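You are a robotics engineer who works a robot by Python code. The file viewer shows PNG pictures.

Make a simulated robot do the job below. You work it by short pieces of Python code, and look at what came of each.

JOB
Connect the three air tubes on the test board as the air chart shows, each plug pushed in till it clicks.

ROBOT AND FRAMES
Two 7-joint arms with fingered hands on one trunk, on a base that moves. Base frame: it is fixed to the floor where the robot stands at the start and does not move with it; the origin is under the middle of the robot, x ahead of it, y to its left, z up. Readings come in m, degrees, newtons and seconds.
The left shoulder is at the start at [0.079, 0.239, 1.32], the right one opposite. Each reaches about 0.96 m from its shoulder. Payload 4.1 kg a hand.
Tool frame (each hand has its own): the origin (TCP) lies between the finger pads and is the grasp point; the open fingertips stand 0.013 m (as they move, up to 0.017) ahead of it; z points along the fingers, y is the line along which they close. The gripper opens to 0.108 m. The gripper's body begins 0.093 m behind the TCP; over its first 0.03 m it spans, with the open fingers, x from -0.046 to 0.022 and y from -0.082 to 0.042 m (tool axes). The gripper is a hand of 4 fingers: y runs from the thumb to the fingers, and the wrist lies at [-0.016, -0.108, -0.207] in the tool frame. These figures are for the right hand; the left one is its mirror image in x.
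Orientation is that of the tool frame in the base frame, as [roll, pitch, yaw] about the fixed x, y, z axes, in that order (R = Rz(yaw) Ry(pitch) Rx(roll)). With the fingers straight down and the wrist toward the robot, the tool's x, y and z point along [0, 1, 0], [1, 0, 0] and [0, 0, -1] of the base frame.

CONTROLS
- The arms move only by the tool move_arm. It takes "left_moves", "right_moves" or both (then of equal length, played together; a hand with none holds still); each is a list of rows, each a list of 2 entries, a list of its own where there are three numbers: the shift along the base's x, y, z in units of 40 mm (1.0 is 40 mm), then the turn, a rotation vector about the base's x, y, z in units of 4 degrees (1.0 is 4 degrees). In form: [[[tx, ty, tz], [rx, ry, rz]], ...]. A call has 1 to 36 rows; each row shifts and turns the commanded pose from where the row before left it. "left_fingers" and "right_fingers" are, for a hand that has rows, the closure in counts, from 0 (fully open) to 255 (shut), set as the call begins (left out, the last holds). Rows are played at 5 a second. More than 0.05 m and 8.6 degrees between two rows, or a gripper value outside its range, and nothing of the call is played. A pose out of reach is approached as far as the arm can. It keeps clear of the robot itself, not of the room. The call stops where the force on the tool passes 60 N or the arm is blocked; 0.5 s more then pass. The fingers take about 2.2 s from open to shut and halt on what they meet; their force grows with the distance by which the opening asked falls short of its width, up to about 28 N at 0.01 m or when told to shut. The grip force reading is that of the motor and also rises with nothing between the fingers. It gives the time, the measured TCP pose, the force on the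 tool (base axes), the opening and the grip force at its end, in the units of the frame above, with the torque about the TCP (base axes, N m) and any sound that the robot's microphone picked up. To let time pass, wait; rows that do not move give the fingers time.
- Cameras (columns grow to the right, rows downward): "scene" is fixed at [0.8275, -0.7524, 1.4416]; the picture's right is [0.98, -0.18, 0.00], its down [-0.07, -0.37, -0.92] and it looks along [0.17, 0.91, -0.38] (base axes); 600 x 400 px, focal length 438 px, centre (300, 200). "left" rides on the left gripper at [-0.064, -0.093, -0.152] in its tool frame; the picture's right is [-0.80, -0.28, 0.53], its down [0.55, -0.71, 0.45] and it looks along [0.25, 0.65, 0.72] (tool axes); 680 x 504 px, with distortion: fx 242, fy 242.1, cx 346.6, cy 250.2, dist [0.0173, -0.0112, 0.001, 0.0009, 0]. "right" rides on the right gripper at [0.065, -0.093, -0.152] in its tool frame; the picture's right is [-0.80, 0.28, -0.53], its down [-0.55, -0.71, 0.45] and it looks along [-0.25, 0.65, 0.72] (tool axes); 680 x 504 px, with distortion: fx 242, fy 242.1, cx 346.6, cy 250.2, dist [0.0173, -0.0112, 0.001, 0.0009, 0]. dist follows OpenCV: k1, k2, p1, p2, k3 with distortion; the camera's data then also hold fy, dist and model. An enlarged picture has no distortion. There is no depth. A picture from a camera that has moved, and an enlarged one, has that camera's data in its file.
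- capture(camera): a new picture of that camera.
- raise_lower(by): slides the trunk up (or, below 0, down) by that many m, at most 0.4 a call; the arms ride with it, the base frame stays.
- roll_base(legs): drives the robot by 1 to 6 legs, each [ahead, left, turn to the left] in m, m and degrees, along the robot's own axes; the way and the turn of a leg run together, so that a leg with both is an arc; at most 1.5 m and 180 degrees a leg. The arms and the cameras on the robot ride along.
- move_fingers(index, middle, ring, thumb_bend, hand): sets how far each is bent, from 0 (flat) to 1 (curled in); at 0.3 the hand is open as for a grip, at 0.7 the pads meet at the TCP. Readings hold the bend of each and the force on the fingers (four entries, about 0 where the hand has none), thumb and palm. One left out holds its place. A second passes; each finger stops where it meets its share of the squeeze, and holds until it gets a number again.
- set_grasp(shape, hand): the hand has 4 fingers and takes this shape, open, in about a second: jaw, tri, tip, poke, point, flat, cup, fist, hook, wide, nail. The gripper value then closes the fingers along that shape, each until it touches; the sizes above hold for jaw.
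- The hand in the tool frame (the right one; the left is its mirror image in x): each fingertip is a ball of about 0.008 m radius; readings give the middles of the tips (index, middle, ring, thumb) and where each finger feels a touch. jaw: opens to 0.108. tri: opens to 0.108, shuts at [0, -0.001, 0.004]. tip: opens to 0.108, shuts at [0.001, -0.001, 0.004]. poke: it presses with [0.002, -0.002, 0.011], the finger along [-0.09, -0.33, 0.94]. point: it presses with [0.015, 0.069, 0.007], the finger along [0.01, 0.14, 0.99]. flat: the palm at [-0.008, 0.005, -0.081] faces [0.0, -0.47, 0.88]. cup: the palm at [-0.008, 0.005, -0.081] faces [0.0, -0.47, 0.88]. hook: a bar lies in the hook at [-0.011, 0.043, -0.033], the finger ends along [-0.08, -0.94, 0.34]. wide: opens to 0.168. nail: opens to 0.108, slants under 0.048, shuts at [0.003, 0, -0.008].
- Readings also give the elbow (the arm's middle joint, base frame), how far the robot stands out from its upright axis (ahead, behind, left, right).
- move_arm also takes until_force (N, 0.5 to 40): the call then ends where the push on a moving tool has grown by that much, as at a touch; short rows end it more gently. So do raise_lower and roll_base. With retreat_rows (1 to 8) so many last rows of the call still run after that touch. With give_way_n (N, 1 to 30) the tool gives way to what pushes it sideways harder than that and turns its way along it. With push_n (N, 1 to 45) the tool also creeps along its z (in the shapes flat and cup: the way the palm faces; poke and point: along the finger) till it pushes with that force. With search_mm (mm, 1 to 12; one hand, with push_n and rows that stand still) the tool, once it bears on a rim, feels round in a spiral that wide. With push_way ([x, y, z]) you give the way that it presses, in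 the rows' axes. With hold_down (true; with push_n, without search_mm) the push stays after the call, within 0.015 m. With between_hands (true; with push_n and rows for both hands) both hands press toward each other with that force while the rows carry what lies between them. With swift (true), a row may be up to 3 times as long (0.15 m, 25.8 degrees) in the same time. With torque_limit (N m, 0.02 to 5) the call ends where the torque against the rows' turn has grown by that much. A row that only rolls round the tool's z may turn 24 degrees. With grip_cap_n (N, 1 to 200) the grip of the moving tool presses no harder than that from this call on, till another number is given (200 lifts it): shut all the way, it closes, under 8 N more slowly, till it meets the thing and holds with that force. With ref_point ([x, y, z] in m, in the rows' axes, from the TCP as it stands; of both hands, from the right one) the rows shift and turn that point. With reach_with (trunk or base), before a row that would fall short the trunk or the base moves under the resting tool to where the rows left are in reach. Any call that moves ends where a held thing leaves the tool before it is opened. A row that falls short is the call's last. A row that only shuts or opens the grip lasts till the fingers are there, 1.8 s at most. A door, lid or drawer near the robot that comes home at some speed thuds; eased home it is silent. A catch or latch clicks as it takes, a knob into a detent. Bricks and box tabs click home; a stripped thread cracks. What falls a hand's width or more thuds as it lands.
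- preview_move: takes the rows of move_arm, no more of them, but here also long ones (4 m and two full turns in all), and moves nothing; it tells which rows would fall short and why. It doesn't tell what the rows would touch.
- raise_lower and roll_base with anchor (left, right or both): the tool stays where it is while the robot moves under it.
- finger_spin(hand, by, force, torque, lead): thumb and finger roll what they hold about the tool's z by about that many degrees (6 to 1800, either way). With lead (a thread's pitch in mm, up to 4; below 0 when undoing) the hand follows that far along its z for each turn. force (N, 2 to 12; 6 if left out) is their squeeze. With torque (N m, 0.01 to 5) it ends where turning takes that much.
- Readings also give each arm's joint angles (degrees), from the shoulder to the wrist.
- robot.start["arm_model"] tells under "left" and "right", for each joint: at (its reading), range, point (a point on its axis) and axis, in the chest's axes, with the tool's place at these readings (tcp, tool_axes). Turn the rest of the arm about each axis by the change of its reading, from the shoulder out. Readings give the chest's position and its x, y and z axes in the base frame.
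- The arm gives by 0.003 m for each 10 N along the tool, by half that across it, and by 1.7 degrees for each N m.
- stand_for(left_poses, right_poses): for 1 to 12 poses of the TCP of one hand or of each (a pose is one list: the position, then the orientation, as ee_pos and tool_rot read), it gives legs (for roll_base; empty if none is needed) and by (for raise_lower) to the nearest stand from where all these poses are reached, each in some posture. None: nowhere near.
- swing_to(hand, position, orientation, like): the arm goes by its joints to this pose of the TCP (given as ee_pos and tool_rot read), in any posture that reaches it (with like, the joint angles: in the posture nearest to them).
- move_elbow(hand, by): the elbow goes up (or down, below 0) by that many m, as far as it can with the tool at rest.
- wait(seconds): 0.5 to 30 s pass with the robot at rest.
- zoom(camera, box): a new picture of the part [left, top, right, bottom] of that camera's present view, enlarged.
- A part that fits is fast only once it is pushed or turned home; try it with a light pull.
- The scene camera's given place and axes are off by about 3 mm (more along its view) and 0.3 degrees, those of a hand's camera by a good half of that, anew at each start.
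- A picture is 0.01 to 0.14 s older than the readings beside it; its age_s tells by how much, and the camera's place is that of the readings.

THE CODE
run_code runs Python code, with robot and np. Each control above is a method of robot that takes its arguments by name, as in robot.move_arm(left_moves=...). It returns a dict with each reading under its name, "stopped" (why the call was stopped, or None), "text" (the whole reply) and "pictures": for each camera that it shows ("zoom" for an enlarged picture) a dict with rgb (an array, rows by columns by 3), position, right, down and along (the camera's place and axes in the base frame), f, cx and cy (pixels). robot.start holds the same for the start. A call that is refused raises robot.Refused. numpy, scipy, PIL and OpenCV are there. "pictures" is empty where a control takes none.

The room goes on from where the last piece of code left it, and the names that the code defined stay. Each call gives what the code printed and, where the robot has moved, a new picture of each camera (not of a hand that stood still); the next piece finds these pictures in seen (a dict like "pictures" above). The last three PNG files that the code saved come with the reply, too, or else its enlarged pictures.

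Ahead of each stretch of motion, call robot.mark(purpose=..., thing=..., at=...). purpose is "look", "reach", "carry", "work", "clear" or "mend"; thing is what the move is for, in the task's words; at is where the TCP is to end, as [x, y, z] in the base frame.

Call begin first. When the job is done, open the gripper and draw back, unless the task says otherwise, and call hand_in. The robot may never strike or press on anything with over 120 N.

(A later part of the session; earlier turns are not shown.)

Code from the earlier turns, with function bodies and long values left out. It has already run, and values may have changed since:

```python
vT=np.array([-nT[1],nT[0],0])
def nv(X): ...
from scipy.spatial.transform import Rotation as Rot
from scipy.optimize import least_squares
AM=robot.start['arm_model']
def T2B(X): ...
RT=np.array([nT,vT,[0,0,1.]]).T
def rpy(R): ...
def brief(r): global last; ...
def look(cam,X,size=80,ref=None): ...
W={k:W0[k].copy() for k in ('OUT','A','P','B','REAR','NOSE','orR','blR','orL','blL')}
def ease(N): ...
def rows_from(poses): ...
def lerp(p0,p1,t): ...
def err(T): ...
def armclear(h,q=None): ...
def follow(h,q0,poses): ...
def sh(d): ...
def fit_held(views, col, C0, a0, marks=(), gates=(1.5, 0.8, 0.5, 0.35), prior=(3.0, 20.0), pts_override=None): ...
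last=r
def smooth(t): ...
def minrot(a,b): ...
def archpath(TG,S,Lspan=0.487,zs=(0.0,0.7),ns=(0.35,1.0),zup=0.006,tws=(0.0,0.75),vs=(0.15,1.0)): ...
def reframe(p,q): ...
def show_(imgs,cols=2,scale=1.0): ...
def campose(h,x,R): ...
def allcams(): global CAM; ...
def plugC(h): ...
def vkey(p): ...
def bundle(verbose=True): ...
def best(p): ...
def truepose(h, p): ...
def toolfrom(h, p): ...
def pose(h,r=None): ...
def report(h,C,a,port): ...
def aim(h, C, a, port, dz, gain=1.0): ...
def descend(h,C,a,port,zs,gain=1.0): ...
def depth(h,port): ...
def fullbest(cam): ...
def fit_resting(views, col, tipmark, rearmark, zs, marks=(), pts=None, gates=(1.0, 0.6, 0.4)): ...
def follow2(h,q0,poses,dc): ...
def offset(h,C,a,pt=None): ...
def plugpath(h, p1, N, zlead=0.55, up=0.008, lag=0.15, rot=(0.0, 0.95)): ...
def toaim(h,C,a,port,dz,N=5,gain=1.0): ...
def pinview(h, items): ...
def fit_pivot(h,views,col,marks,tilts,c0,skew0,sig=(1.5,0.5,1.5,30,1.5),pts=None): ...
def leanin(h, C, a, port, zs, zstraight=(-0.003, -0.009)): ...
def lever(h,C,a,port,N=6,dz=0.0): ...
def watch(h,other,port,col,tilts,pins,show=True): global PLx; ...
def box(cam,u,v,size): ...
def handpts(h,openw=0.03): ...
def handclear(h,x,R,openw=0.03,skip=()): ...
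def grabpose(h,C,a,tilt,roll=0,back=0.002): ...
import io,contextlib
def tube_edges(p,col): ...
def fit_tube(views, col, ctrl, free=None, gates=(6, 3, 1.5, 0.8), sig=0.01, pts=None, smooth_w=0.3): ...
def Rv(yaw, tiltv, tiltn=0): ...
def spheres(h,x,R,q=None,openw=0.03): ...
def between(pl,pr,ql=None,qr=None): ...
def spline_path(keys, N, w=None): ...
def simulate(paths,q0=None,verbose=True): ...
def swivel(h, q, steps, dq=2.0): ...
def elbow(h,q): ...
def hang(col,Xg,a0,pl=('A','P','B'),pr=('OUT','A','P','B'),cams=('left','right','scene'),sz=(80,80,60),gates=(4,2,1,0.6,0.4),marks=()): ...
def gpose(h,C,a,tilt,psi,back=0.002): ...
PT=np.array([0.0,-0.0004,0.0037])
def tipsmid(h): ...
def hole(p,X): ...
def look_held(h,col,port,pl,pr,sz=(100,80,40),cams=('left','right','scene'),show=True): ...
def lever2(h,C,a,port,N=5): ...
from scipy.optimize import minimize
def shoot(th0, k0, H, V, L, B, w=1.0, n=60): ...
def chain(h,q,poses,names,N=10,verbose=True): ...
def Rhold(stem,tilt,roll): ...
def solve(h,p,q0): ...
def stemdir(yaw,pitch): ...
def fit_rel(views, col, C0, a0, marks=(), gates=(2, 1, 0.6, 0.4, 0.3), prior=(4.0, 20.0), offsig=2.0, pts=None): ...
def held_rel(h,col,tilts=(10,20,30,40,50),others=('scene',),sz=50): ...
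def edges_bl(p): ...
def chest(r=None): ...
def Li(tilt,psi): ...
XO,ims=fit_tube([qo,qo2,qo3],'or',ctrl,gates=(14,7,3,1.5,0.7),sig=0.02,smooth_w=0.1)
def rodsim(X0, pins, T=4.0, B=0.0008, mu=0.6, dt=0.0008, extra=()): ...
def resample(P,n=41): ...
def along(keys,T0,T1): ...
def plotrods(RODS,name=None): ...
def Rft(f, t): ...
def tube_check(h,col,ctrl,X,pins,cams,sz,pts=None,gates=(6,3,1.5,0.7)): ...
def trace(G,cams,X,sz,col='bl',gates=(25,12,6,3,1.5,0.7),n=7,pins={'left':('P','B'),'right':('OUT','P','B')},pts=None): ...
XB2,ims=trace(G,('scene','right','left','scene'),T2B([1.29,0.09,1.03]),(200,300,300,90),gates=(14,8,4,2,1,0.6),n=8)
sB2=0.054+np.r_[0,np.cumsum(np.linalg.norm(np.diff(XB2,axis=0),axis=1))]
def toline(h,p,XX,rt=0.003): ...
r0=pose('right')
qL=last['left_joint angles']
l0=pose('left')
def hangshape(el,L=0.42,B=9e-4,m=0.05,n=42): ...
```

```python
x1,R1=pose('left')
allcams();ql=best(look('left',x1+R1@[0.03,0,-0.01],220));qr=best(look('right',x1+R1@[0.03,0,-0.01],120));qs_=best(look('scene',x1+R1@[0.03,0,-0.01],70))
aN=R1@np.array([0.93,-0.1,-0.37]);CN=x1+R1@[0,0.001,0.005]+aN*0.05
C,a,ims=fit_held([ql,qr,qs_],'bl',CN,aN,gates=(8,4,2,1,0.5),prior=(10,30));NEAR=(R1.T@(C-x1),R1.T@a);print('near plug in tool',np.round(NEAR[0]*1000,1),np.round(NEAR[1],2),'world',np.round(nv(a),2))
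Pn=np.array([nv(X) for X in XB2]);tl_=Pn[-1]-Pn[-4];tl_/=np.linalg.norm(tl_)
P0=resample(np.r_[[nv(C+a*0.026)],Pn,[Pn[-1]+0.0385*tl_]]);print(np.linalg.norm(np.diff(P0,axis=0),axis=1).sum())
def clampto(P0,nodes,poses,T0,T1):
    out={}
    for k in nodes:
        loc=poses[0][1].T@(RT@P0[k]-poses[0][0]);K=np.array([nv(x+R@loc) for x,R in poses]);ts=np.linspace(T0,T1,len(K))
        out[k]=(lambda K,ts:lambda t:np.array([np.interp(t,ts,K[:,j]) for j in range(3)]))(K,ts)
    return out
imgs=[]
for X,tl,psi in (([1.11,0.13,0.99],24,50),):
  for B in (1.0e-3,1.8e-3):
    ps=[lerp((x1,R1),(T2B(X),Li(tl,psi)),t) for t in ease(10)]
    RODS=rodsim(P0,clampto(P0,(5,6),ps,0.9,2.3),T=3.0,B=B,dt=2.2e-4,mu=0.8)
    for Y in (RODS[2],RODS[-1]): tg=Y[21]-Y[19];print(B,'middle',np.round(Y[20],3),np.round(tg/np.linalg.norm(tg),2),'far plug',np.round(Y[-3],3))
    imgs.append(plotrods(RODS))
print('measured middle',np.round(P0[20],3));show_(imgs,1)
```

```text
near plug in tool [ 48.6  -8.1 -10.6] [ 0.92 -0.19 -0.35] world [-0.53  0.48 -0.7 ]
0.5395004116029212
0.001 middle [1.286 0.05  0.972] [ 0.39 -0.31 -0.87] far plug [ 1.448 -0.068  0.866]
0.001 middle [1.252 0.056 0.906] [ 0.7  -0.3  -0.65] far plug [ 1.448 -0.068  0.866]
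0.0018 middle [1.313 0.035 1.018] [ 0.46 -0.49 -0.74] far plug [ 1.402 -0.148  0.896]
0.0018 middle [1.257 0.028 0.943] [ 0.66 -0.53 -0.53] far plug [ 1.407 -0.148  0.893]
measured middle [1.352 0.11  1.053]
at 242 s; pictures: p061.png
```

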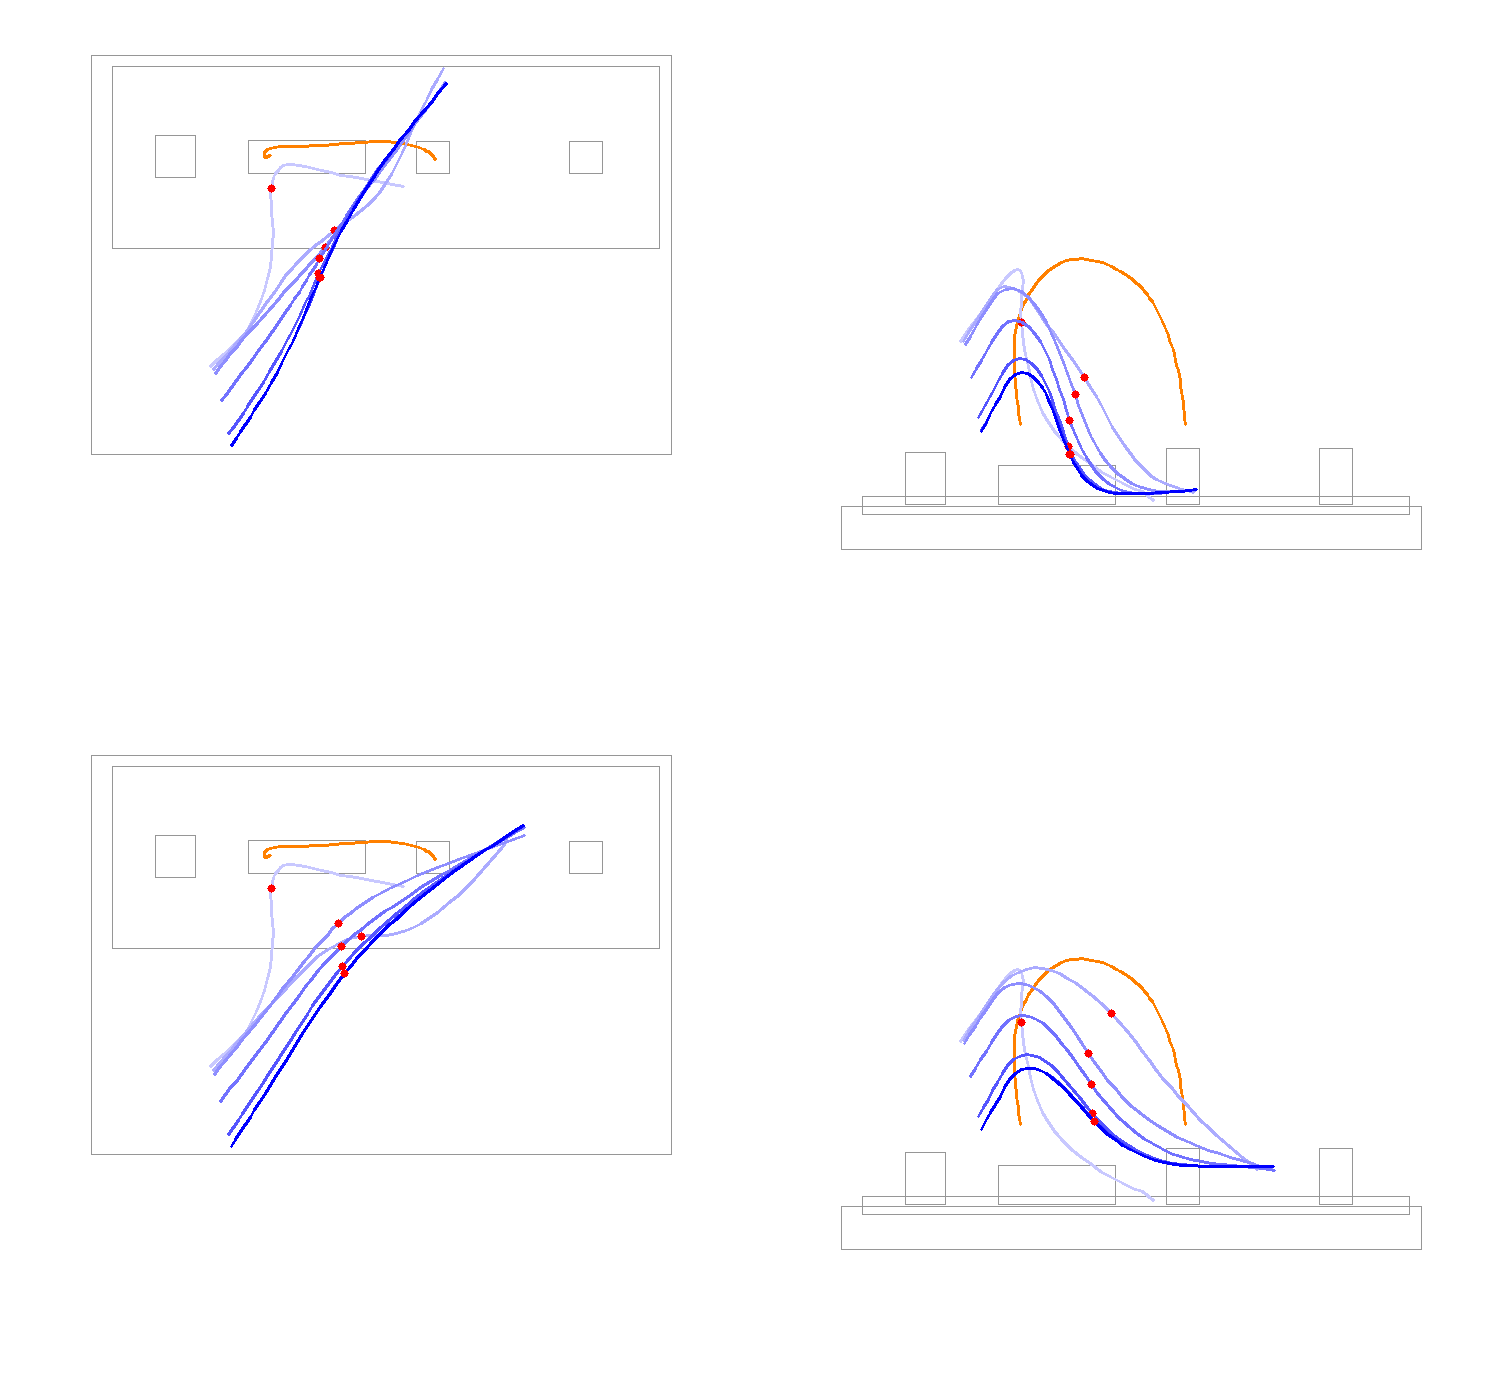

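```python
qR=np.array(last['right_joint angles']);rg=np.array(AM['right']['range'])
qF=qR.copy();qF[4]+=180;qF[5]*=-1;qF[6]+=180;qF,e=solve('right',r0,qF);print('flipped wrist',np.round(qF),e,np.round(elbow('right',qF),2))
cands=[];pL=pose('left')
for s_ in (0.21,0.23,0.25,0.27):
    i=int(np.argmin(np.abs(sB2-s_)));t=nv(XB2[i+3]-XB2[i-3]);t/=np.linalg.norm(t)
    d0=np.array([0,0,-1.])+t*t[2];d0/=np.linalg.norm(d0);e0=np.cross(t,d0);e0*=np.sign(e0[1])
    for roll in range(-15,136,15):
        for tl in (-15,0,15,30,40):
            f=np.cos(np.radians(tl))*(np.cos(np.radians(roll))*d0+np.sin(np.radians(roll))*e0)+np.sin(np.radians(tl))*t
            y=np.cross(t,f);y/=np.linalg.norm(y);xx=np.cross(y,f)
            if xx@t>0:y=-y;xx=-xx          # the left-hand end of the tube on the index side
            R=RT@np.array([xx,y,f]).T;g=(XB2[i]-R@PT,R);co=toline('right',g,XO);hc=handclear('right',*g)[0][0]
            if co<0.0 or hc<0.02: continue
            for nm,q0 in (('same',qR),('flip',qF)):
                ps=[lerp(r0,g,k) for k in np.linspace(0,1,9)]
                with contextlib.redirect_stdout(io.StringIO()) as ff: qq=np.array(follow('right',q0,ps))
                if ff.getvalue(): continue
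                mg=np.minimum(qq-rg[:,0],rg[:,1]-qq).min();sg=np.abs(qq[:,5]).min();ac=min(armclear('right',q)[0] for q in qq);bl_=between(pL,g,qL,qq[-1])[0]
                if mg>6 and ac>0.06 and bl_>0.03: print(s_,roll,tl,nm,np.round(f,2),np.round(qq[-1]),'min|j6|',round(sg),'elb',np.round(elbow('right',qq[-1]),2),'arm',ac,'orange',co,'L',bl_)
```

```text
flipped wrist [ 75.  59. -85. 118.  50. -32.  91.] 1.2358775798091459e-08 [ 1.05 -0.45  1.32]
0.21 -15 40 flip [ 0.02 -0.2  -0.98] [ 92.  22. -80.  67. 115. -67. -45.] min|j6| 20 elb [ 1.14 -0.2   1.36] arm 0.085 orange 0.041 L 0.068
0.21 0 40 flip [-0.01 -0.   -1.  ] [ 89.  29. -79.  77. 116. -54. -38.] min|j6| 16 elb [ 1.13 -0.25  1.35] arm 0.095 orange 0.043 L 0.078
0.21 15 30 flip [-0.18  0.21 -0.96] [ 80.  30. -69.  74. 121. -54. -36.] min|j6| 11 elb [ 1.13 -0.28  1.3 ] arm 0.077 orange 0.022 L 0.092
0.21 15 40 flip [-0.01  0.2  -0.98] [ 84.  35. -78.  86. 113. -39. -30.] min|j6| 7 elb [ 1.12 -0.3   1.33] arm 0.111 orange 0.033 L 0.087
0.21 30 30 flip [-0.14  0.42 -0.89] [ 105.   30. -135.   83.   58.   38.   59.] min|j6| 3 elb [ 1.12 -0.24  1.43] arm 0.102 orange 0.016 L 0.101
0.21 30 40 flip [ 0.02  0.39 -0.92] [  99.   37. -120.   92.   56.   17.   47.] min|j6| 2 elb [ 1.12 -0.29  1.41] arm 0.13 orange 0.026 L 0.097
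0.21 45 30 flip [-0.07  0.61 -0.79] [  83.   41. -103.   89.   44.   19.   59.] min|j6| 4 elb [ 1.11 -0.34  1.32] arm 0.126 orange 0.012 L 0.104
0.21 45 40 flip [ 0.09  0.55 -0.83] [ 73.  43. -89.  95.  30.   2.  60.] min|j6| 2 elb [ 1.1  -0.37  1.27] arm 0.152 orange 0.02 L 0.104
0.21 60 30 flip [ 0.04  0.76 -0.65] [ 58.  39. -75.  91.  21.   9.  69.] min|j6| 2 elb [ 1.06 -0.38  1.18] arm 0.112 orange 0.014 L 0.1
0.21 60 40 same [ 0.18  0.68 -0.71] [  79.   43.  -91.   84. -116.  -13. -141.] min|j6| 1 elb [ 1.1  -0.36  1.31] arm 0.181 orange 0.021 L 0.1
0.21 60 40 flip [ 0.18  0.68 -0.71] [ 54.  38. -69.  96.   7.  -4.  73.] min|j6| 4 elb [ 1.05 -0.38  1.16] arm 0.085 orange 0.021 L 0.1
0.21 75 0 flip [-0.25  0.95 -0.2 ] [ 57.  30. -81.  68.  35.  49.  76.] min|j6| 2 elb [ 1.07 -0.32  1.15] arm 0.094 orange 0.006 L 0.097
0.21 75 30 same [ 0.17  0.85 -0.5 ] [  61.   41.  -71.   83. -133.  -15. -127.] min|j6| 2 elb [ 1.07 -0.38  1.2 ] arm 0.135 orange 0.023 L 0.096
0.21 90 15 same [ 0.12  0.98 -0.17] [  55.   35.  -70.   72. -131.  -37. -120.] min|j6| 0 elb [ 1.06 -0.35  1.15] arm 0.087 orange 0.027 L 0.093
0.23 15 40 flip [-0.16  0.2  -0.97] [ 81.  30. -73.  74. 119. -49. -31.] min|j6| 14 elb [ 1.13 -0.27  1.3 ] arm 0.078 orange 0.005 L 0.108
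0.23 30 40 flip [-0.11  0.38 -0.92] [ 106.   28. -135.   85.   66.   30.   57.] min|j6| 1 elb [ 1.12 -0.23  1.43] arm 0.103 orange 0.0 L 0.117
0.23 60 40 flip [ 0.1   0.67 -0.74] [ 58.  38. -73.  94.  16.  -8.  76.] min|j6| 8 elb [ 1.07 -0.37  1.18] arm 0.109 orange 0.004 L 0.108
0.23 75 0 flip [-0.22  0.96 -0.17] [ 55.  29. -79.  69.  37.  43.  81.] min|j6| 1 elb [ 1.07 -0.32  1.14] arm 0.082 orange 0.006 L 0.109
0.23 75 30 same [ 0.13  0.84 -0.53] [  62.   40.  -73.   81. -127.  -10. -123.] min|j6| 1 elb [ 1.08 -0.37  1.21] arm 0.141 orange 0.01 L 0.103
0.23 75 40 same [ 0.24  0.74 -0.62] [  56.   38.  -58.   92. -156.   12. -108.] min|j6| 12 elb [ 1.06 -0.38  1.17] arm 0.102 orange 0.018 L 0.096
0.25 60 30 flip [-0.01  0.76 -0.65] [ 57.  37. -73.  90.  25.  -4.  81.] min|j6| 4 elb [ 1.06 -0.36  1.17] arm 0.1 orange -0.0 L 0.116
0.25 75 30 same [ 0.17  0.82 -0.54] [  53.   36.  -57.   86. -148.    9. -105.] min|j6| 9 elb [ 1.06 -0.37  1.15] arm 0.084 orange 0.001 L 0.104
0.25 90 0 same [ 0.13  0.99 -0.  ] [  52.   29.  -71.   64. -122.  -39. -109.] min|j6| 2 elb [ 1.05 -0.33  1.12] arm 0.07 orange 0.009 L 0.11
at 242 s; pictures: none, as the robot has not moved
```

```python
piv=T2B([1.358,-0.02,0.865]);dRr=Rot.from_rotvec(-vT*np.radians(27)).as_matrix()
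XBp=piv+(XB2-piv)@dRr.T;lB=(piv+dRr@(pL[0]-piv),dRr@pL[1]);print(nv(lB[0]),np.round(nv(lB[1][:,2]),2))
pl_=[(piv+Rot.from_rotvec(-vT*np.radians(27*t)).as_matrix()@(pL[0]-piv),Rot.from_rotvec(-vT*np.radians(27*t)).as_matrix()@pL[1]) for t in ease(10)]
qs=simulate({'left':pl_});qLB=qs['left'][-1];print(np.round(elbow('left',qLB),2))
for s_ in (0.24,):
    i=int(np.argmin(np.abs(sB2-s_)));t=nv(XBp[i+3]-XBp[i-3]);t/=np.linalg.norm(t);print(np.round(nv(XBp[i]),3),np.round(t,2))
    d0=np.array([0,0,-1.])+t*t[2];d0/=np.linalg.norm(d0);e0=np.cross(t,d0);e0*=np.sign(e0[1])
    for roll in (0,15,30,45,60):
        for tl in (0,15,30,40):
          for skew in (0,20):
            f=np.cos(np.radians(tl))*(np.cos(np.radians(roll))*d0+np.sin(np.radians(roll))*e0)+np.sin(np.radians(tl))*t
            y=np.cross(t,f);y/=np.linalg.norm(y);xx=np.cross(y,f)
            if xx@t<0:y=-y;xx=-xx          # the far end of the tube on the index side
            R=Rot.from_rotvec(-(RT@f)*np.radians(skew)).as_matrix()@RT@np.array([xx,y,f]).T;g=(XBp[i]-R@PT,R);co=toline('right',g,XO)
            ps=[lerp(r0,g,k) for k in np.linspace(0,1,13)]
            with contextlib.redirect_stdout(io.StringIO()) as ff: qq=np.array(follow('right',qR,ps))
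            mg=np.minimum(qq-rg[:,0],rg[:,1]-qq).min();sg=np.abs(qq[:,5]).min();ac=min(armclear('right',q)[0] for q in qq);bl_=between(lB,g,qLB,qq[-1])[0]
            print(roll,tl,skew,np.round(f,2),np.round(qq[-1]),'margin',round(mg),'min|j6|',round(sg),'elb',np.round(elbow('right',qq[-1]),2),'arm',ac,'orange',co,'L',bl_,'SHORT' if ff.getvalue() else '')
```

```text
[1.1066 0.1444 0.9893] [ 0.62 -0.77 -0.13]
left end q [-30.   0. -17. 115. -51.  14. 113.] arm (0.04, 'rpost') hand (0.066, 'rpost', 48) max dq 11.4
between ((0.144, 12, 12), 0)
[0.56 0.25 0.97]
[1.262 0.11  1.033] [ 0.88 -0.03 -0.47]
0 0 0 [-0.47  0.02 -0.88] [  99.  -10. -147.   14.  -33.  115.  -67.] margin 0 min|j6| 28 elb [ 1.08 -0.01  1.31] arm 0.122 orange 0.066 L 0.123 SHORT
0 0 20 [-0.47  0.02 -0.88] [  96.   -5. -102.   20.  -79.  111.  -78.] margin 4 min|j6| 28 elb [ 1.09 -0.03  1.31] arm 0.13 orange 0.061 L 0.118 
0 15 0 [-0.23  0.01 -0.97] [ 95.  -4. -95.  27. -86. 114. -48.] margin 1 min|j6| 28 elb [ 1.1  -0.04  1.32] arm 0.12 orange 0.09 L 0.123 
0 15 20 [-0.23  0.01 -0.97] [ 98.   3. -95.  45. -89. 105. -55.] margin 10 min|j6| 28 elb [ 1.11 -0.08  1.34] arm 0.131 orange 0.081 L 0.115 
0 30 0 [ 0.03 -0.   -1.  ] [ 94.   2. -87.  47. -99. 112. -28.] margin 3 min|j6| 28 elb [ 1.11 -0.08  1.32] arm 0.117 orange 0.114 L 0.117 
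0 30 20 [ 0.03 -0.   -1.  ] [  96.    6.  -89.   59. -104.  106.  -38.] margin 9 min|j6| 28 elb [ 1.12 -0.1   1.34] arm 0.099 orange 0.101 L 0.106 
0 40 0 [ 0.21 -0.01 -0.98] [  91.    4.  -81.   56. -110.  113.  -17.] margin 2 min|j6| 28 elb [ 1.12 -0.09  1.31] arm 0.09 orange 0.114 L 0.108 
0 40 20 [ 0.21 -0.01 -0.98] [  92.    7.  -84.   67. -116.  110.  -29.] margin 5 min|j6| 28 elb [ 1.12 -0.1   1.32] arm 0.079 orange 0.111 L 0.099 
15 0 0 [-0.45  0.27 -0.85] [  92.   -3. -100.   14.  -68.  115.  -61.] margin 0 min|j6| 28 elb [ 1.1  -0.05  1.3 ] arm 0.095 orange 0.057 L 0.127 
15 0 20 [-0.45  0.27 -0.85] [ 95.   8. -98.  39. -71. 101. -65.] margin 14 min|j6| 28 elb [ 1.12 -0.11  1.33] arm 0.128 orange 0.065 L 0.122 
15 15 0 [-0.2   0.26 -0.95] [ 94.   8. -92.  42. -77. 104. -36.] margin 11 min|j6| 28 elb [ 1.12 -0.11  1.33] arm 0.147 orange 0.081 L 0.127 
15 15 20 [-0.2   0.26 -0.95] [ 95.  13. -92.  55. -83.  96. -46.] margin 19 min|j6| 28 elb [ 1.13 -0.14  1.35] arm 0.172 orange 0.087 L 0.12 
15 30 0 [ 0.06  0.22 -0.97] [ 92.  11. -84.  57. -92. 102. -18.] margin 13 min|j6| 28 elb [ 1.13 -0.13  1.33] arm 0.157 orange 0.111 L 0.114 
15 30 20 [ 0.06  0.22 -0.97] [  93.   14.  -86.   67. -100.   98.  -28.] margin 17 min|j6| 28 elb [ 1.13 -0.15  1.34] arm 0.14 orange 0.109 L 0.115 
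15 40 0 [ 0.23  0.19 -0.96] [  89.   11.  -79.   64. -104.  105.   -7.] margin 10 min|j6| 28 elb [ 1.13 -0.14  1.31] arm 0.13 orange 0.112 L 0.104 
15 40 20 [ 0.23  0.19 -0.96] [  90.   13.  -81.   73. -112.  103.  -19.] margin 12 min|j6| 28 elb [ 1.13 -0.15  1.32] arm 0.116 orange 0.113 L 0.109 
30 0 0 [-0.39  0.51 -0.76] [ 90.  11. -96.  37. -59. 101. -50.] margin 14 min|j6| 28 elb [ 1.13 -0.14  1.31] arm 0.094 orange 0.03 L 0.128 
30 0 20 [-0.39  0.51 -0.76] [ 92.  18. -95.  52. -65.  88. -58.] margin 27 min|j6| 28 elb [ 1.14 -0.18  1.34] arm 0.129 orange 0.061 L 0.126 
30 15 0 [-0.15  0.49 -0.86] [ 91.  17. -90.  54. -70.  92. -29.] margin 23 min|j6| 28 elb [ 1.14 -0.18  1.33] arm 0.146 orange 0.057 L 0.124 
30 15 20 [-0.15  0.49 -0.86] [ 92.  21. -90.  65. -80.  84. -38.] margin 31 min|j6| 28 elb [ 1.14 -0.2   1.35] arm 0.184 orange 0.091 L 0.125 
30 30 0 [ 0.1   0.43 -0.9 ] [ 89.  19. -83.  66. -87.  91. -10.] margin 24 min|j6| 28 elb [ 1.14 -0.19  1.33] arm 0.195 orange 0.092 L 0.109 
30 30 20 [ 0.1   0.43 -0.9 ] [ 90.  21. -83.  74. -97.  89. -19.] margin 26 min|j6| 28 elb [ 1.14 -0.2   1.33] arm 0.182 orange 0.114 L 0.118 
30 40 0 [ 0.27  0.37 -0.89] [ 86.  18. -77.  71. -99.  96.   2.] margin 19 min|j6| 28 elb [ 1.13 -0.19  1.31] arm 0.172 orange 0.11 L 0.099 
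30 40 20 [ 0.27  0.37 -0.89] [  87.   19.  -78.   79. -110.   96.   -9.] margin 19 min|j6| 28 elb [ 1.14 -0.19  1.31] arm 0.155 orange 0.115 L 0.109 
45 0 0 [-0.31  0.72 -0.62] [ 87.  21. -94.  51. -52.  87. -46.] margin 28 min|j6| 28 elb [ 1.14 -0.21  1.31] arm 0.102 orange 0.007 L 0.124 
45 0 20 [-0.31  0.72 -0.62] [ 87.  27. -92.  63. -61.  75. -55.] margin 40 min|j6| 28 elb [ 1.13 -0.24  1.32] arm 0.138 orange 0.041 L 0.129 
45 15 0 [-0.07  0.69 -0.72] [ 87.  26. -90.  65. -65.  78. -26.] margin 37 min|j6| 28 elb [ 1.14 -0.24  1.32] arm 0.153 orange 0.042 L 0.118 
45 15 20 [-0.07  0.69 -0.72] [ 88.  29. -89.  74. -77.  72. -32.] margin 43 min|j6| 28 elb [ 1.13 -0.25  1.34] arm 0.191 orange 0.076 L 0.124 
45 30 0 [ 0.17  0.61 -0.78] [ 86.  26. -82.  74. -83.  78.  -4.] margin 37 min|j6| 28 elb [ 1.13 -0.24  1.32] arm 0.204 orange 0.082 L 0.104 
45 30 20 [ 0.17  0.61 -0.78] [ 86.  27. -81.  81. -96.  78. -11.] margin 37 min|j6| 28 elb [ 1.13 -0.25  1.32] arm 0.21 orange 0.112 L 0.111 
45 40 0 [ 0.33  0.53 -0.78] [ 83.  25. -76.  79. -96.  84.   9.] margin 31 min|j6| 28 elb [ 1.13 -0.24  1.3 ] arm 0.21 orange 0.108 L 0.094 
45 40 20 [ 0.33  0.53 -0.78] [  83.   24.  -75.   85. -109.   87.    1.] margin 28 min|j6| 28 elb [ 1.13 -0.23  1.3 ] arm 0.194 orange 0.116 L 0.102 
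60 0 0 [-0.2   0.87 -0.44] [ 81.  29. -92.  62. -47.  73. -47.] margin 42 min|j6| 28 elb [ 1.13 -0.27  1.29] arm 0.116 orange -0.003 L 0.12 
60 0 20 [-0.2   0.87 -0.44] [ 82.  34. -90.  71. -58.  62. -54.] margin 45 min|j6| 28 elb [ 1.12 -0.3   1.3 ] arm 0.153 orange 0.032 L 0.127 
60 15 0 [ 0.03  0.84 -0.55] [ 83.  33. -89.  74. -60.  64. -25.] margin 45 min|j6| 28 elb [ 1.13 -0.29  1.31] arm 0.166 orange 0.04 L 0.111 
60 15 20 [ 0.03  0.84 -0.55] [ 83.  35. -88.  81. -76.  58. -28.] margin 45 min|j6| 28 elb [ 1.12 -0.3   1.32] arm 0.204 orange 0.071 L 0.115 
60 30 0 [ 0.26  0.74 -0.62] [ 82.  33. -83.  82. -80.  64.   1.] margin 45 min|j6| 28 elb [ 1.13 -0.29  1.31] arm 0.21 orange 0.082 L 0.097 
60 30 20 [ 0.26  0.74 -0.62] [ 81.  33. -79.  88. -97.  67.  -3.] margin 44 min|j6| 28 elb [ 1.13 -0.29  1.3 ] arm 0.21 orange 0.109 L 0.102 
60 40 0 [ 0.41  0.65 -0.64] [ 79.  31. -75.  86. -95.  71.  17.] margin 42 min|j6| 28 elb [ 1.13 -0.28  1.29] arm 0.21 orange 0.107 L 0.088 
60 40 20 [ 0.41  0.65 -0.64] [  78.   29.  -72.   91. -111.   78.   10.] margin 37 min|j6| 28 elb [ 1.13 -0.28  1.28] arm 0.21 orange 0.114 L 0.094
at 242 s; pictures: none, as the robot has not moved
```

```python
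CAND={}
for s_ in (0.225,0.24):
    i=int(np.argmin(np.abs(sB2-s_)));t=nv(XB2[i+3]-XB2[i-3]);t/=np.linalg.norm(t);print(np.round(nv(XB2[i]),3),np.round(t,2))
    d0=np.array([0,0,-1.])+t*t[2];d0/=np.linalg.norm(d0);e0=np.cross(t,d0);e0*=np.sign(e0[1])
    for roll in (30,45,60,75,90):
        for tl in (20,30,40):
          for skew in (0,15):
            f=np.cos(np.radians(tl))*(np.cos(np.radians(roll))*d0+np.sin(np.radians(roll))*e0)+np.sin(np.radians(tl))*t
            y=np.cross(t,f);y/=np.linalg.norm(y);xx=np.cross(y,f)
            if xx@t<0:y=-y;xx=-xx
            R=Rot.from_rotvec(-(RT@f)*np.radians(skew)).as_matrix()@RT@np.array([xx,y,f]).T;g=(XB2[i]-R@PT,R);co=toline('right',g,XO)
            ps=[lerp(r0,g,k) for k in np.linspace(0,1,13)]
            with contextlib.redirect_stdout(io.StringIO()) as ff: qq=np.array(follow('right',qR,ps))
            mg=np.minimum(qq-rg[:,0],rg[:,1]-qq).min();sg=np.abs(qq[:,5]).min();ac=min(armclear('right',q)[0] for q in qq);bl_=between(pL,g,qL,qq[-1])[0]
            CAND[(s_,roll,tl,skew)]=g
            if co>-0.01 and not ff.getvalue(): print(s_,roll,tl,skew,np.round(f,2),np.round(qq[-1]),'margin',round(mg),'min|j6|',round(sg),'arm',ac,'orange',co,'blue',toline('right',g,XB2),'L',bl_,'wall',handclear('right',*g)[0][0])
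```

```text
[1.339 0.11  1.07 ] [ 0.67  0.03 -0.74]
0.225 30 30 15 [-0.24  0.42 -0.87] [ 95.   3. -95.  17. -71. 103. -63.] margin 12 min|j6| 28 arm 0.07 orange 0.016 blue 0.009 L 0.109 wall 0.033
0.225 30 40 0 [-0.08  0.38 -0.92] [ 95.   2. -92.  17. -74. 105. -43.] margin 10 min|j6| 28 arm 0.077 orange 0.038 blue 0.009 L 0.092 wall 0.037
0.225 30 40 15 [-0.08  0.38 -0.92] [ 96.   9. -91.  34. -79.  97. -46.] margin 18 min|j6| 28 arm 0.106 orange 0.031 blue 0.009 L 0.1 wall 0.061
0.225 45 20 15 [-0.29  0.65 -0.7 ] [ 91.   7. -96.  15. -55. 102. -64.] margin 13 min|j6| 28 arm 0.039 orange 0.008 blue 0.009 L 0.112 wall 0.008
0.225 45 30 0 [-0.14  0.61 -0.78] [ 92.   6. -94.  15. -57. 104. -45.] margin 11 min|j6| 28 arm 0.044 orange 0.027 blue 0.009 L 0.097 wall 0.014
0.225 45 30 15 [-0.14  0.61 -0.78] [ 93.  14. -92.  34. -63.  93. -48.] margin 22 min|j6| 28 arm 0.072 orange 0.025 blue 0.009 L 0.103 wall 0.033
0.225 45 40 0 [ 0.01  0.54 -0.84] [ 92.  13. -89.  33. -66.  96. -29.] margin 19 min|j6| 28 arm 0.076 orange 0.036 blue 0.007 L 0.087 wall 0.039
0.225 45 40 15 [ 0.01  0.54 -0.84] [ 93.  16. -89.  44. -73.  90. -34.] margin 25 min|j6| 28 arm 0.104 orange 0.041 blue 0.009 L 0.094 wall 0.059
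0.225 60 20 0 [-0.15  0.81 -0.57] [ 86.  13. -93.  22. -42.  99. -45.] margin 16 min|j6| 28 arm 0.027 orange 0.006 blue 0.009 L 0.101 wall 0.005
0.225 60 20 15 [-0.15  0.81 -0.57] [ 88.  20. -92.  37. -49.  87. -50.] margin 28 min|j6| 28 arm 0.053 orange 0.015 blue 0.009 L 0.104 wall 0.019
0.225 60 30 0 [-0.02  0.75 -0.66] [ 88.  19. -91.  37. -50.  89. -31.] margin 26 min|j6| 28 arm 0.056 orange 0.022 blue 0.009 L 0.091 wall 0.027
0.225 60 30 15 [-0.02  0.75 -0.66] [ 89.  22. -90.  47. -58.  81. -37.] margin 34 min|j6| 28 arm 0.082 orange 0.032 blue 0.009 L 0.095 wall 0.042
0.225 60 40 0 [ 0.12  0.67 -0.73] [ 89.  21. -88.  46. -59.  84. -18.] margin 31 min|j6| 28 arm 0.085 orange 0.028 blue 0.004 L 0.081 wall 0.052
0.225 60 40 15 [ 0.12  0.67 -0.73] [ 90.  23. -87.  53. -68.  80. -23.] margin 35 min|j6| 28 arm 0.111 orange 0.039 blue 0.009 L 0.086 wall 0.066
0.225 75 20 0 [ 0.01  0.91 -0.42] [ 82.  24. -90.  43. -36.  80. -37.] margin 35 min|j6| 28 arm 0.051 orange 0.008 blue 0.009 L 0.094 wall 0.028
0.225 75 20 15 [ 0.01  0.91 -0.42] [ 83.  28. -89.  52. -44.  72. -42.] margin 43 min|j6| 28 arm 0.076 orange 0.019 blue 0.009 L 0.096 wall 0.039
0.225 75 30 0 [ 0.13  0.84 -0.52] [ 84.  27. -89.  52. -44.  74. -24.] margin 41 min|j6| 28 arm 0.077 orange 0.016 blue 0.009 L 0.084 wall 0.05
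0.225 75 30 15 [ 0.13  0.84 -0.52] [ 85.  30. -88.  58. -53.  68. -28.] margin 45 min|j6| 28 arm 0.102 orange 0.028 blue 0.009 L 0.087 wall 0.061
0.225 75 40 0 [ 0.25  0.75 -0.61] [ 85.  28. -87.  57. -54.  70.  -9.] margin 45 min|j6| 28 arm 0.102 orange 0.022 blue 0.001 L 0.076 wall 0.073
0.225 75 40 15 [ 0.25  0.75 -0.61] [ 87.  29. -86.  62. -65.  68. -14.] margin 45 min|j6| 28 arm 0.125 orange 0.034 blue 0.009 L 0.078 wall 0.083
0.225 90 20 0 [ 0.19  0.95 -0.25] [ 76.  32. -88.  58. -31.  64. -34.] margin 45 min|j6| 28 arm 0.084 orange 0.012 blue 0.009 L 0.086 wall 0.059
0.225 90 20 15 [ 0.19  0.95 -0.25] [ 78.  35. -87.  65. -40.  56. -38.] margin 45 min|j6| 28 arm 0.107 orange 0.022 blue 0.009 L 0.087 wall 0.068
0.225 90 30 0 [ 0.3   0.88 -0.37] [ 79.  34. -88.  64. -39.  57. -20.] margin 45 min|j6| 28 arm 0.106 orange 0.016 blue 0.006 L 0.077 wall 0.081
0.225 90 30 15 [ 0.3   0.88 -0.37] [ 81.  35. -87.  69. -50.  53. -22.] margin 45 min|j6| 28 arm 0.128 orange 0.027 blue 0.009 L 0.078 wall 0.089
0.225 90 40 0 [ 0.4   0.79 -0.48] [ 82.  34. -87.  68. -49.  55.  -3.] margin 45 min|j6| 28 arm 0.126 orange 0.02 blue -0.002 L 0.07 wall 0.102
0.225 90 40 15 [ 0.4   0.79 -0.48] [ 83.  34. -86.  71. -62.  55.  -4.] margin 45 min|j6| 28 arm 0.147 orange 0.031 blue 0.007 L 0.071 wall 0.108
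[1.348 0.11  1.058] [ 0.57 -0.03 -0.82]
0.24 45 30 15 [-0.18  0.62 -0.76] [ 90.   0. -98.   2. -56. 105. -58.] margin 0 min|j6| 28 arm 0.038 orange 0.009 blue 0.009 L 0.108 wall 0.005
0.24 45 40 0 [-0.05  0.55 -0.84] [  94.    1. -139.    9.  -13.  103.  -39.] margin 7 min|j6| 28 arm 0.041 orange 0.017 blue 0.003 L 0.093 wall 0.013
0.24 45 40 15 [-0.05  0.55 -0.84] [ 92.   9. -91.  26. -67.  96. -39.] margin 19 min|j6| 28 arm 0.067 orange 0.024 blue 0.009 L 0.099 wall 0.028
0.24 60 20 15 [-0.14  0.82 -0.55] [ 86.  14. -93.  23. -44.  94. -50.] margin 21 min|j6| 28 arm 0.029 orange -0.006 blue 0.009 L 0.108 wall 0.001
0.24 60 30 0 [-0.03  0.75 -0.66] [ 86.  12. -92.  21. -45.  97. -32.] margin 18 min|j6| 28 arm 0.03 orange 0.0 blue 0.008 L 0.097 wall 0.011
0.24 60 30 15 [-0.03  0.75 -0.66] [ 88.  18. -91.  35. -52.  88. -37.] margin 27 min|j6| 28 arm 0.054 orange 0.011 blue 0.009 L 0.1 wall 0.021
0.24 60 40 0 [ 0.09  0.66 -0.75] [ 88.  16. -89.  33. -54.  90. -18.] margin 25 min|j6| 28 arm 0.055 orange 0.008 blue -0.001 L 0.088 wall 0.032
0.24 60 40 15 [ 0.09  0.66 -0.75] [ 89.  19. -88.  42. -62.  85. -24.] margin 30 min|j6| 28 arm 0.079 orange 0.02 blue 0.009 L 0.091 wall 0.042
0.24 75 20 0 [ 0.05  0.91 -0.42] [ 80.  21. -90.  36. -32.  84. -33.] margin 31 min|j6| 28 arm 0.037 orange -0.007 blue 0.009 L 0.098 wall 0.022
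0.24 75 20 15 [ 0.05  0.91 -0.42] [ 81.  25. -89.  46. -40.  75. -39.] margin 40 min|j6| 28 arm 0.059 orange 0.003 blue 0.009 L 0.099 wall 0.029
0.24 75 30 0 [ 0.15  0.83 -0.54] [ 82.  24. -89.  45. -40.  77. -20.] margin 38 min|j6| 28 arm 0.058 orange -0.002 blue 0.005 L 0.09 wall 0.041
0.24 75 30 15 [ 0.15  0.83 -0.54] [ 84.  27. -89.  51. -49.  72. -26.] margin 43 min|j6| 28 arm 0.08 orange 0.009 blue 0.009 L 0.091 wall 0.047
0.24 75 40 0 [ 0.25  0.73 -0.64] [ 84.  25. -87.  49. -49.  75.  -7.] margin 40 min|j6| 28 arm 0.078 orange 0.003 blue -0.004 L 0.082 wall 0.06
0.24 75 40 15 [ 0.25  0.73 -0.64] [ 86.  26. -86.  54. -59.  72. -12.] margin 43 min|j6| 28 arm 0.099 orange 0.014 blue 0.006 L 0.083 wall 0.065
0.24 90 20 0 [ 0.25  0.93 -0.28] [ 75.  31. -87.  55. -28.  64. -28.] margin 45 min|j6| 28 arm 0.076 orange 0.005 blue 0.009 L 0.09 wall 0.06
0.24 90 20 15 [ 0.25  0.93 -0.28] [ 77.  33. -87.  61. -37.  57. -32.] margin 45 min|j6| 28 arm 0.097 orange 0.009 blue 0.009 L 0.09 wall 0.065
0.24 90 30 0 [ 0.33  0.85 -0.41] [ 78.  32. -88.  60. -36.  59. -14.] margin 45 min|j6| 28 arm 0.094 orange 0.005 blue 0.002 L 0.083 wall 0.079
0.24 90 30 15 [ 0.33  0.85 -0.41] [ 80.  33. -87.  64. -47.  56. -17.] margin 45 min|j6| 28 arm 0.113 orange 0.011 blue 0.009 L 0.082 wall 0.081
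0.24 90 40 0 [ 0.41  0.74 -0.53] [ 81.  32. -87.  63. -46.  58.   1.] margin 45 min|j6| 28 arm 0.109 orange 0.006 blue -0.006 L 0.077 wall 0.096
0.24 90 40 15 [ 0.41  0.74 -0.53] [ 82.  32. -85.  65. -58.  58.  -1.] margin 45 min|j6| 28 arm 0.126 orange 0.013 blue 0.002 L 0.076 wall 0.097
at 242 s; pictures: none, as the robot has not moved
```

```python
def tubegrip(XX,i,roll,tl,skew,far_on_x=True):
    t=nv(XX[i+3]-XX[i-3]);t/=np.linalg.norm(t);d0=np.array([0,0,-1.])+t*t[2];d0/=np.linalg.norm(d0);e0=np.cross(t,d0);e0*=np.sign(e0[1])
    pd=np.cos(np.radians(roll))*d0+np.sin(np.radians(roll))*e0;f=np.cos(np.radians(tl))*pd+np.sin(np.radians(tl))*t
    y=np.cross(t,f);y/=np.linalg.norm(y);xx=np.cross(y,f)
    if (xx@t<0)==far_on_x:y=-y;xx=-xx
    R=Rot.from_rotvec(-(RT@f)*np.radians(skew)).as_matrix()@RT@np.array([xx,y,f]).T
    return (XX[i]+RT@pd*0.0007-R@PT,R),RT@pd
i=int(np.argmin(np.abs(sB2-0.227)));g,pd=tubegrip(XB2,i,68,37,9);pre=(g[0]-pd*0.032,g[1]);print(nv(g[0]),nv(pre[0]))
r0=pose('right')
pr_=spline_path([r0,(T2B([1.29,0.035,1.125]),lerp(r0,g,0.6)[1]),pre,g],22,w=[0.45,0.33,0.22])
qs=simulate({'right':pr_});print(np.round(np.array(qs['right'])[::3]))
print('orange',[toline('right',p,XO) for p in pr_[::2]]);print('blue',[toline('right',p,XB2) for p in pr_[::2]])
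print('max turn',np.linalg.norm(np.array([r_[1] for r_ in rows_from(pr_)]),axis=1).max()*4)
```

```text
[1.3389 0.1077 1.0709] [1.3491 0.0784 1.0789]
right end q [ 89.  26. -90.  53. -56.  75. -21.] arm (0.086, 'wall') hand (0.048, 'wall', 53) max dq 8.5
between ((0.083, 0, 32), 22)
[[  80.   58.  -85.   97.  -91.   28. -127.]
 [  85.   57.  -86.   98.  -96.   35. -105.]
 [  90.   54.  -87.   96.  -93.   46.  -80.]
 [  92.   48.  -88.   90.  -84.   58.  -57.]
 [  92.   40.  -89.   77.  -69.   68.  -37.]
 [  89.   30.  -90.   56.  -56.   76.  -24.]
 [  88.   27.  -90.   52.  -55.   76.  -23.]
 [  88.   26.  -90.   53.  -56.   75.  -22.]]
orange [0.059, 0.058, 0.057, 0.058, 0.064, 0.074, 0.077, 0.035, 0.013, 0.015, 0.021, 0.028]
blue [0.091, 0.091, 0.09, 0.08, 0.067, 0.053, 0.039, 0.03, 0.024, 0.016, 0.011, 0.009]
max turn 13.213601529753424
at 242 s; pictures: none, as the robot has not moved
```

```python
pre=(g[0]-g[1][:,2]*0.035,g[1])
pr_=spline_path([r0,(T2B([1.295,0.035,1.125]),lerp(r0,g,0.55)[1]),pre,g],32,w=[0.45,0.38,0.17])
qs=simulate({'right':pr_})
print('orange',min(toline('right',p,XO) for p in pr_),'blue',[toline('right',p,XB2) for p in pr_[::3]])
mt=np.linalg.norm(np.array([r_[1] for r_ in rows_from(pr_)]),axis=1).max()*4;print('max turn',mt)
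robot.mark(purpose='mend',thing='blue tube: take its middle with the right hand',at=[float(v) for v in g[0]])
if mt<8.5:
    r=robot.move_arm(right_moves=rows_from(pr_));brief(r);err({'right':g})
    XX,ims=tube_check('right','bl',[nv(X) for X in XB2[i-54:i+55:18]],XB2[i],{'left':('B',),'right':('OUT','P','B')},('right','left','scene'),(260,170,90))
    show_(ims,3,0.95)
```

```text
right end q [ 89.  26. -90.  53. -56.  75. -21.] arm (0.096, 'wall') hand (0.059, 'wall', 53) max dq 5.4
between ((0.083, 0, 32), 32)
orange 0.028 blue [0.091, 0.09, 0.088, 0.078, 0.065, 0.052, 0.041, 0.033, 0.025, 0.015, 0.01]
max turn 8.949519132996071
at 242 s; pictures: none, as the robot has not moved
```

```python
pr_=spline_path([r0,(T2B([1.295,0.035,1.125]),lerp(r0,g,0.55)[1]),pre,g],35,w=[0.46,0.39,0.15])
mt=np.linalg.norm(np.array([r_[1] for r_ in rows_from(pr_)]),axis=1).max()*4;print('max turn',mt)
if mt<8.5:
    r=robot.move_arm(right_moves=rows_from(pr_));brief(r);err({'right':g})
    XX,ims=tube_check('right','bl',[nv(X) for X in XB2[i-54:i+55:18]],XB2[i],{'left':('B',),'right':('OUT','P','B')},('right','left','scene'),(260,170,90))
    show_(ims,3,0.95)
```

```text
max turn 7.953934002899713
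t 250.3 stopped: None | base [0.6416, 0.1528, 11.5] chest z 1.313
  left nv [1.1915 0.1466 1.0907] q [5.7, 35.0, -37.5, 140.2, -11.7, -61.3, 118.3] elb [0.793 0.469 0.995]
     F [-0.4, 0.0, -1.2] T [-0.01, 0.02, 0.03] w 0.0 gf 10.0 ff [0.0, 0.1, 0.0, 0.1, 0.0, 0.0] tips [-0.0013, 0.0105, 0.0059] [-0.0012, -0.0068, 0.0054]
  right nv [1.3411 0.1082 1.071 ] q [88.8, 26.0, -90.4, 54.0, -55.9, 74.5, -21.1] elb [ 1.132 -0.238  1.333]
     F [0.3, 0.5, -0.5] T [0.0, -0.01, 0.0] w 0.0253 gf 0.1 ff [0.0, 0.0, 0.0, 0.0, 0.0, 0.1] tips [-0.0001, 0.0205, 0.004] [-0.0012, -0.0213, 0.0039]
  + right joints allow a turn about the tool's z of : [350.0, -290.0]
  err right [2.2 0.5 0.1] mm [-0.21 -0.38  0.24] deg
right pinned by ['OUT', 'P', 'B'] [0.07 0.17 0.75 0.1  0.02 0.03]
left pinned by ['B'] [-0.41 -0.23 -0.42 -0.01  0.14 -0.06]
right tube beyond the pinch line by 3.3 mm, across 0.2 mm; direction in tool [0.8  0.16 0.58]
at 250 s; pictures: scene, right, p062.png
```

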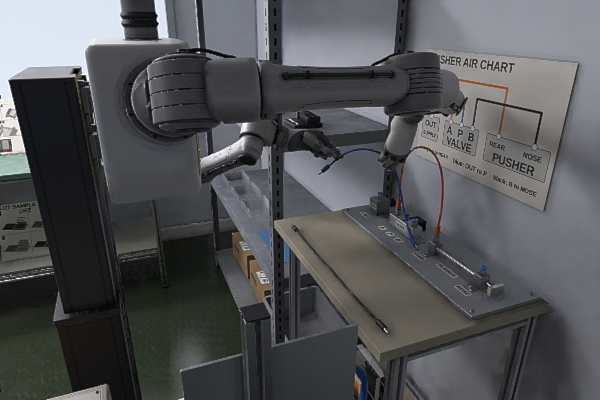

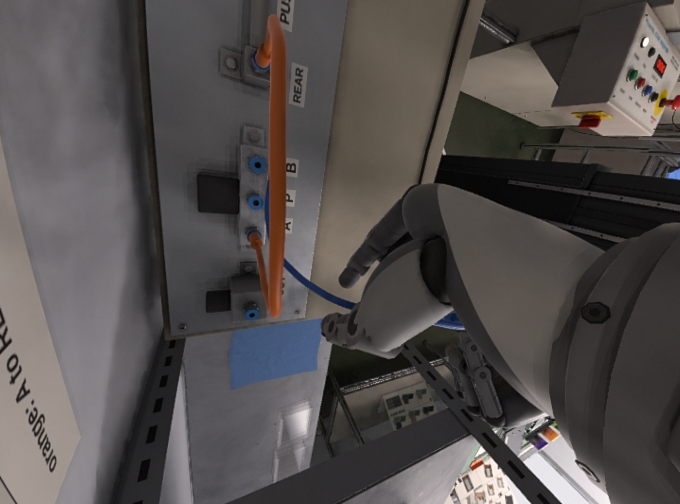

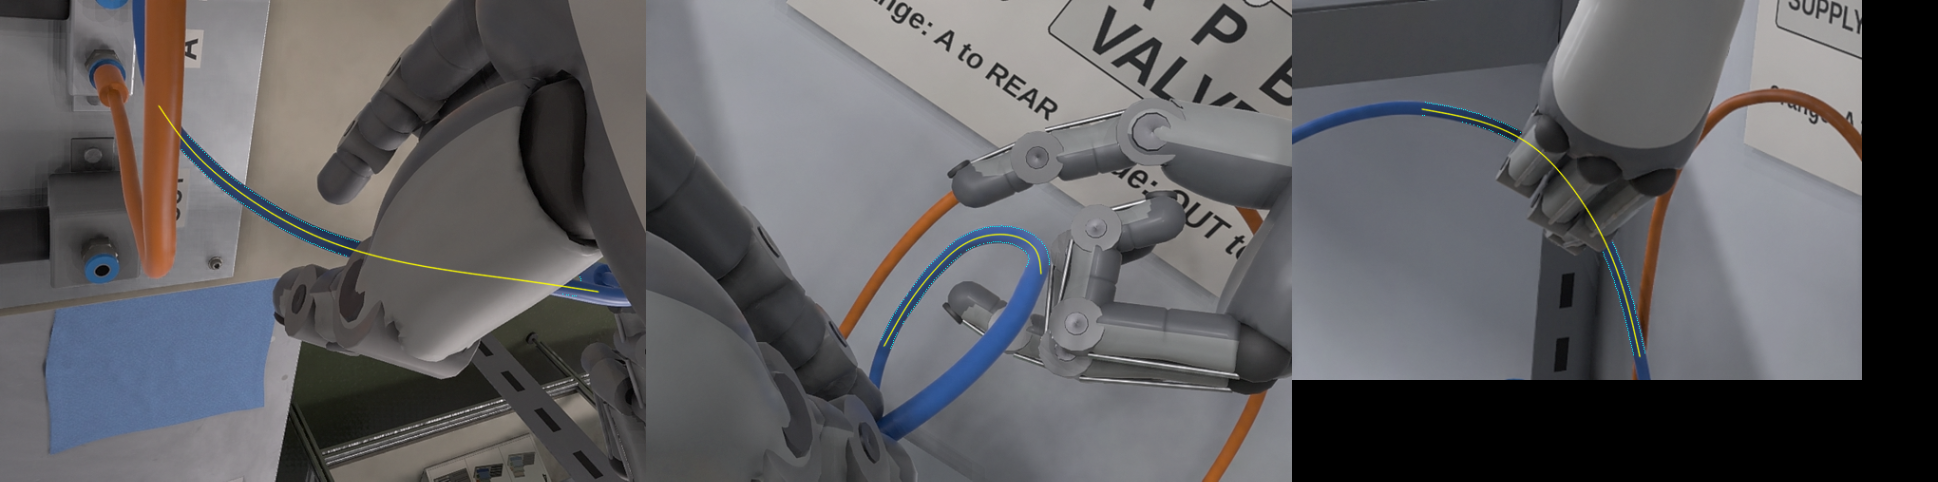

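```python
x,R=pose('right');t_=np.array([0.8,0.16,0.58]);o=np.array([0,0,1.])-t_*t_[2];o[1]=0;o/=np.linalg.norm(o)
r=robot.move_arm(right_moves=[sh(R@o*0.002)]*2)
XX,ims=tube_check('right','bl',[nv(X) for X in XX[::18]],XB2[i],{'left':('B',),'right':('OUT','P','B')},('right','left','scene'),(260,170,90)) if (brief(r) or True) else None
show_(ims,3,0.95)
```

```text
t 251.2 stopped: None | base [0.6416, 0.1528, 11.5] chest z 1.313
  left nv [1.1916 0.1467 1.0907] q [5.7, 34.9, -37.5, 140.2, -11.7, -61.3, 118.3] elb [0.793 0.469 0.995]
     F [0.2, 0.7, 0.2] T [-0.02, 0.02, 0.04] w 0.0 gf 10.1 ff [0.0, 0.0, 0.1, 0.1, 0.0, 0.0] tips [-0.0013, 0.0105, 0.0059] [-0.0012, -0.0068, 0.0054]
  right nv [1.3385 0.1113 1.0704] q [88.8, 25.6, -90.4, 54.0, -56.0, 74.3, -20.8] elb [ 1.136 -0.235  1.334]
     F [0.4, -0.8, -0.3] T [0.02, 0.01, -0.03] w 0.0253 gf 0.0 ff [0.0, 0.0, 0.1, 0.0, 0.1, 0.0] tips [-0.0001, 0.0205, 0.004] [-0.0012, -0.0213, 0.0039]
  + right joints allow a turn about the tool's z of : [350.0, -290.0]
right pinned by ['OUT', 'P', 'B'] [ 1.07 -0.73  0.82 -0.03 -0.13 -0.05]
left pinned by ['B'] [-0.42 -0.25 -0.42 -0.02  0.14 -0.07]
right tube beyond the pinch line by -1.2 mm, across 0.2 mm; direction in tool [0.78 0.19 0.59]
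at 251 s; pictures: scene, right, p063.png
```

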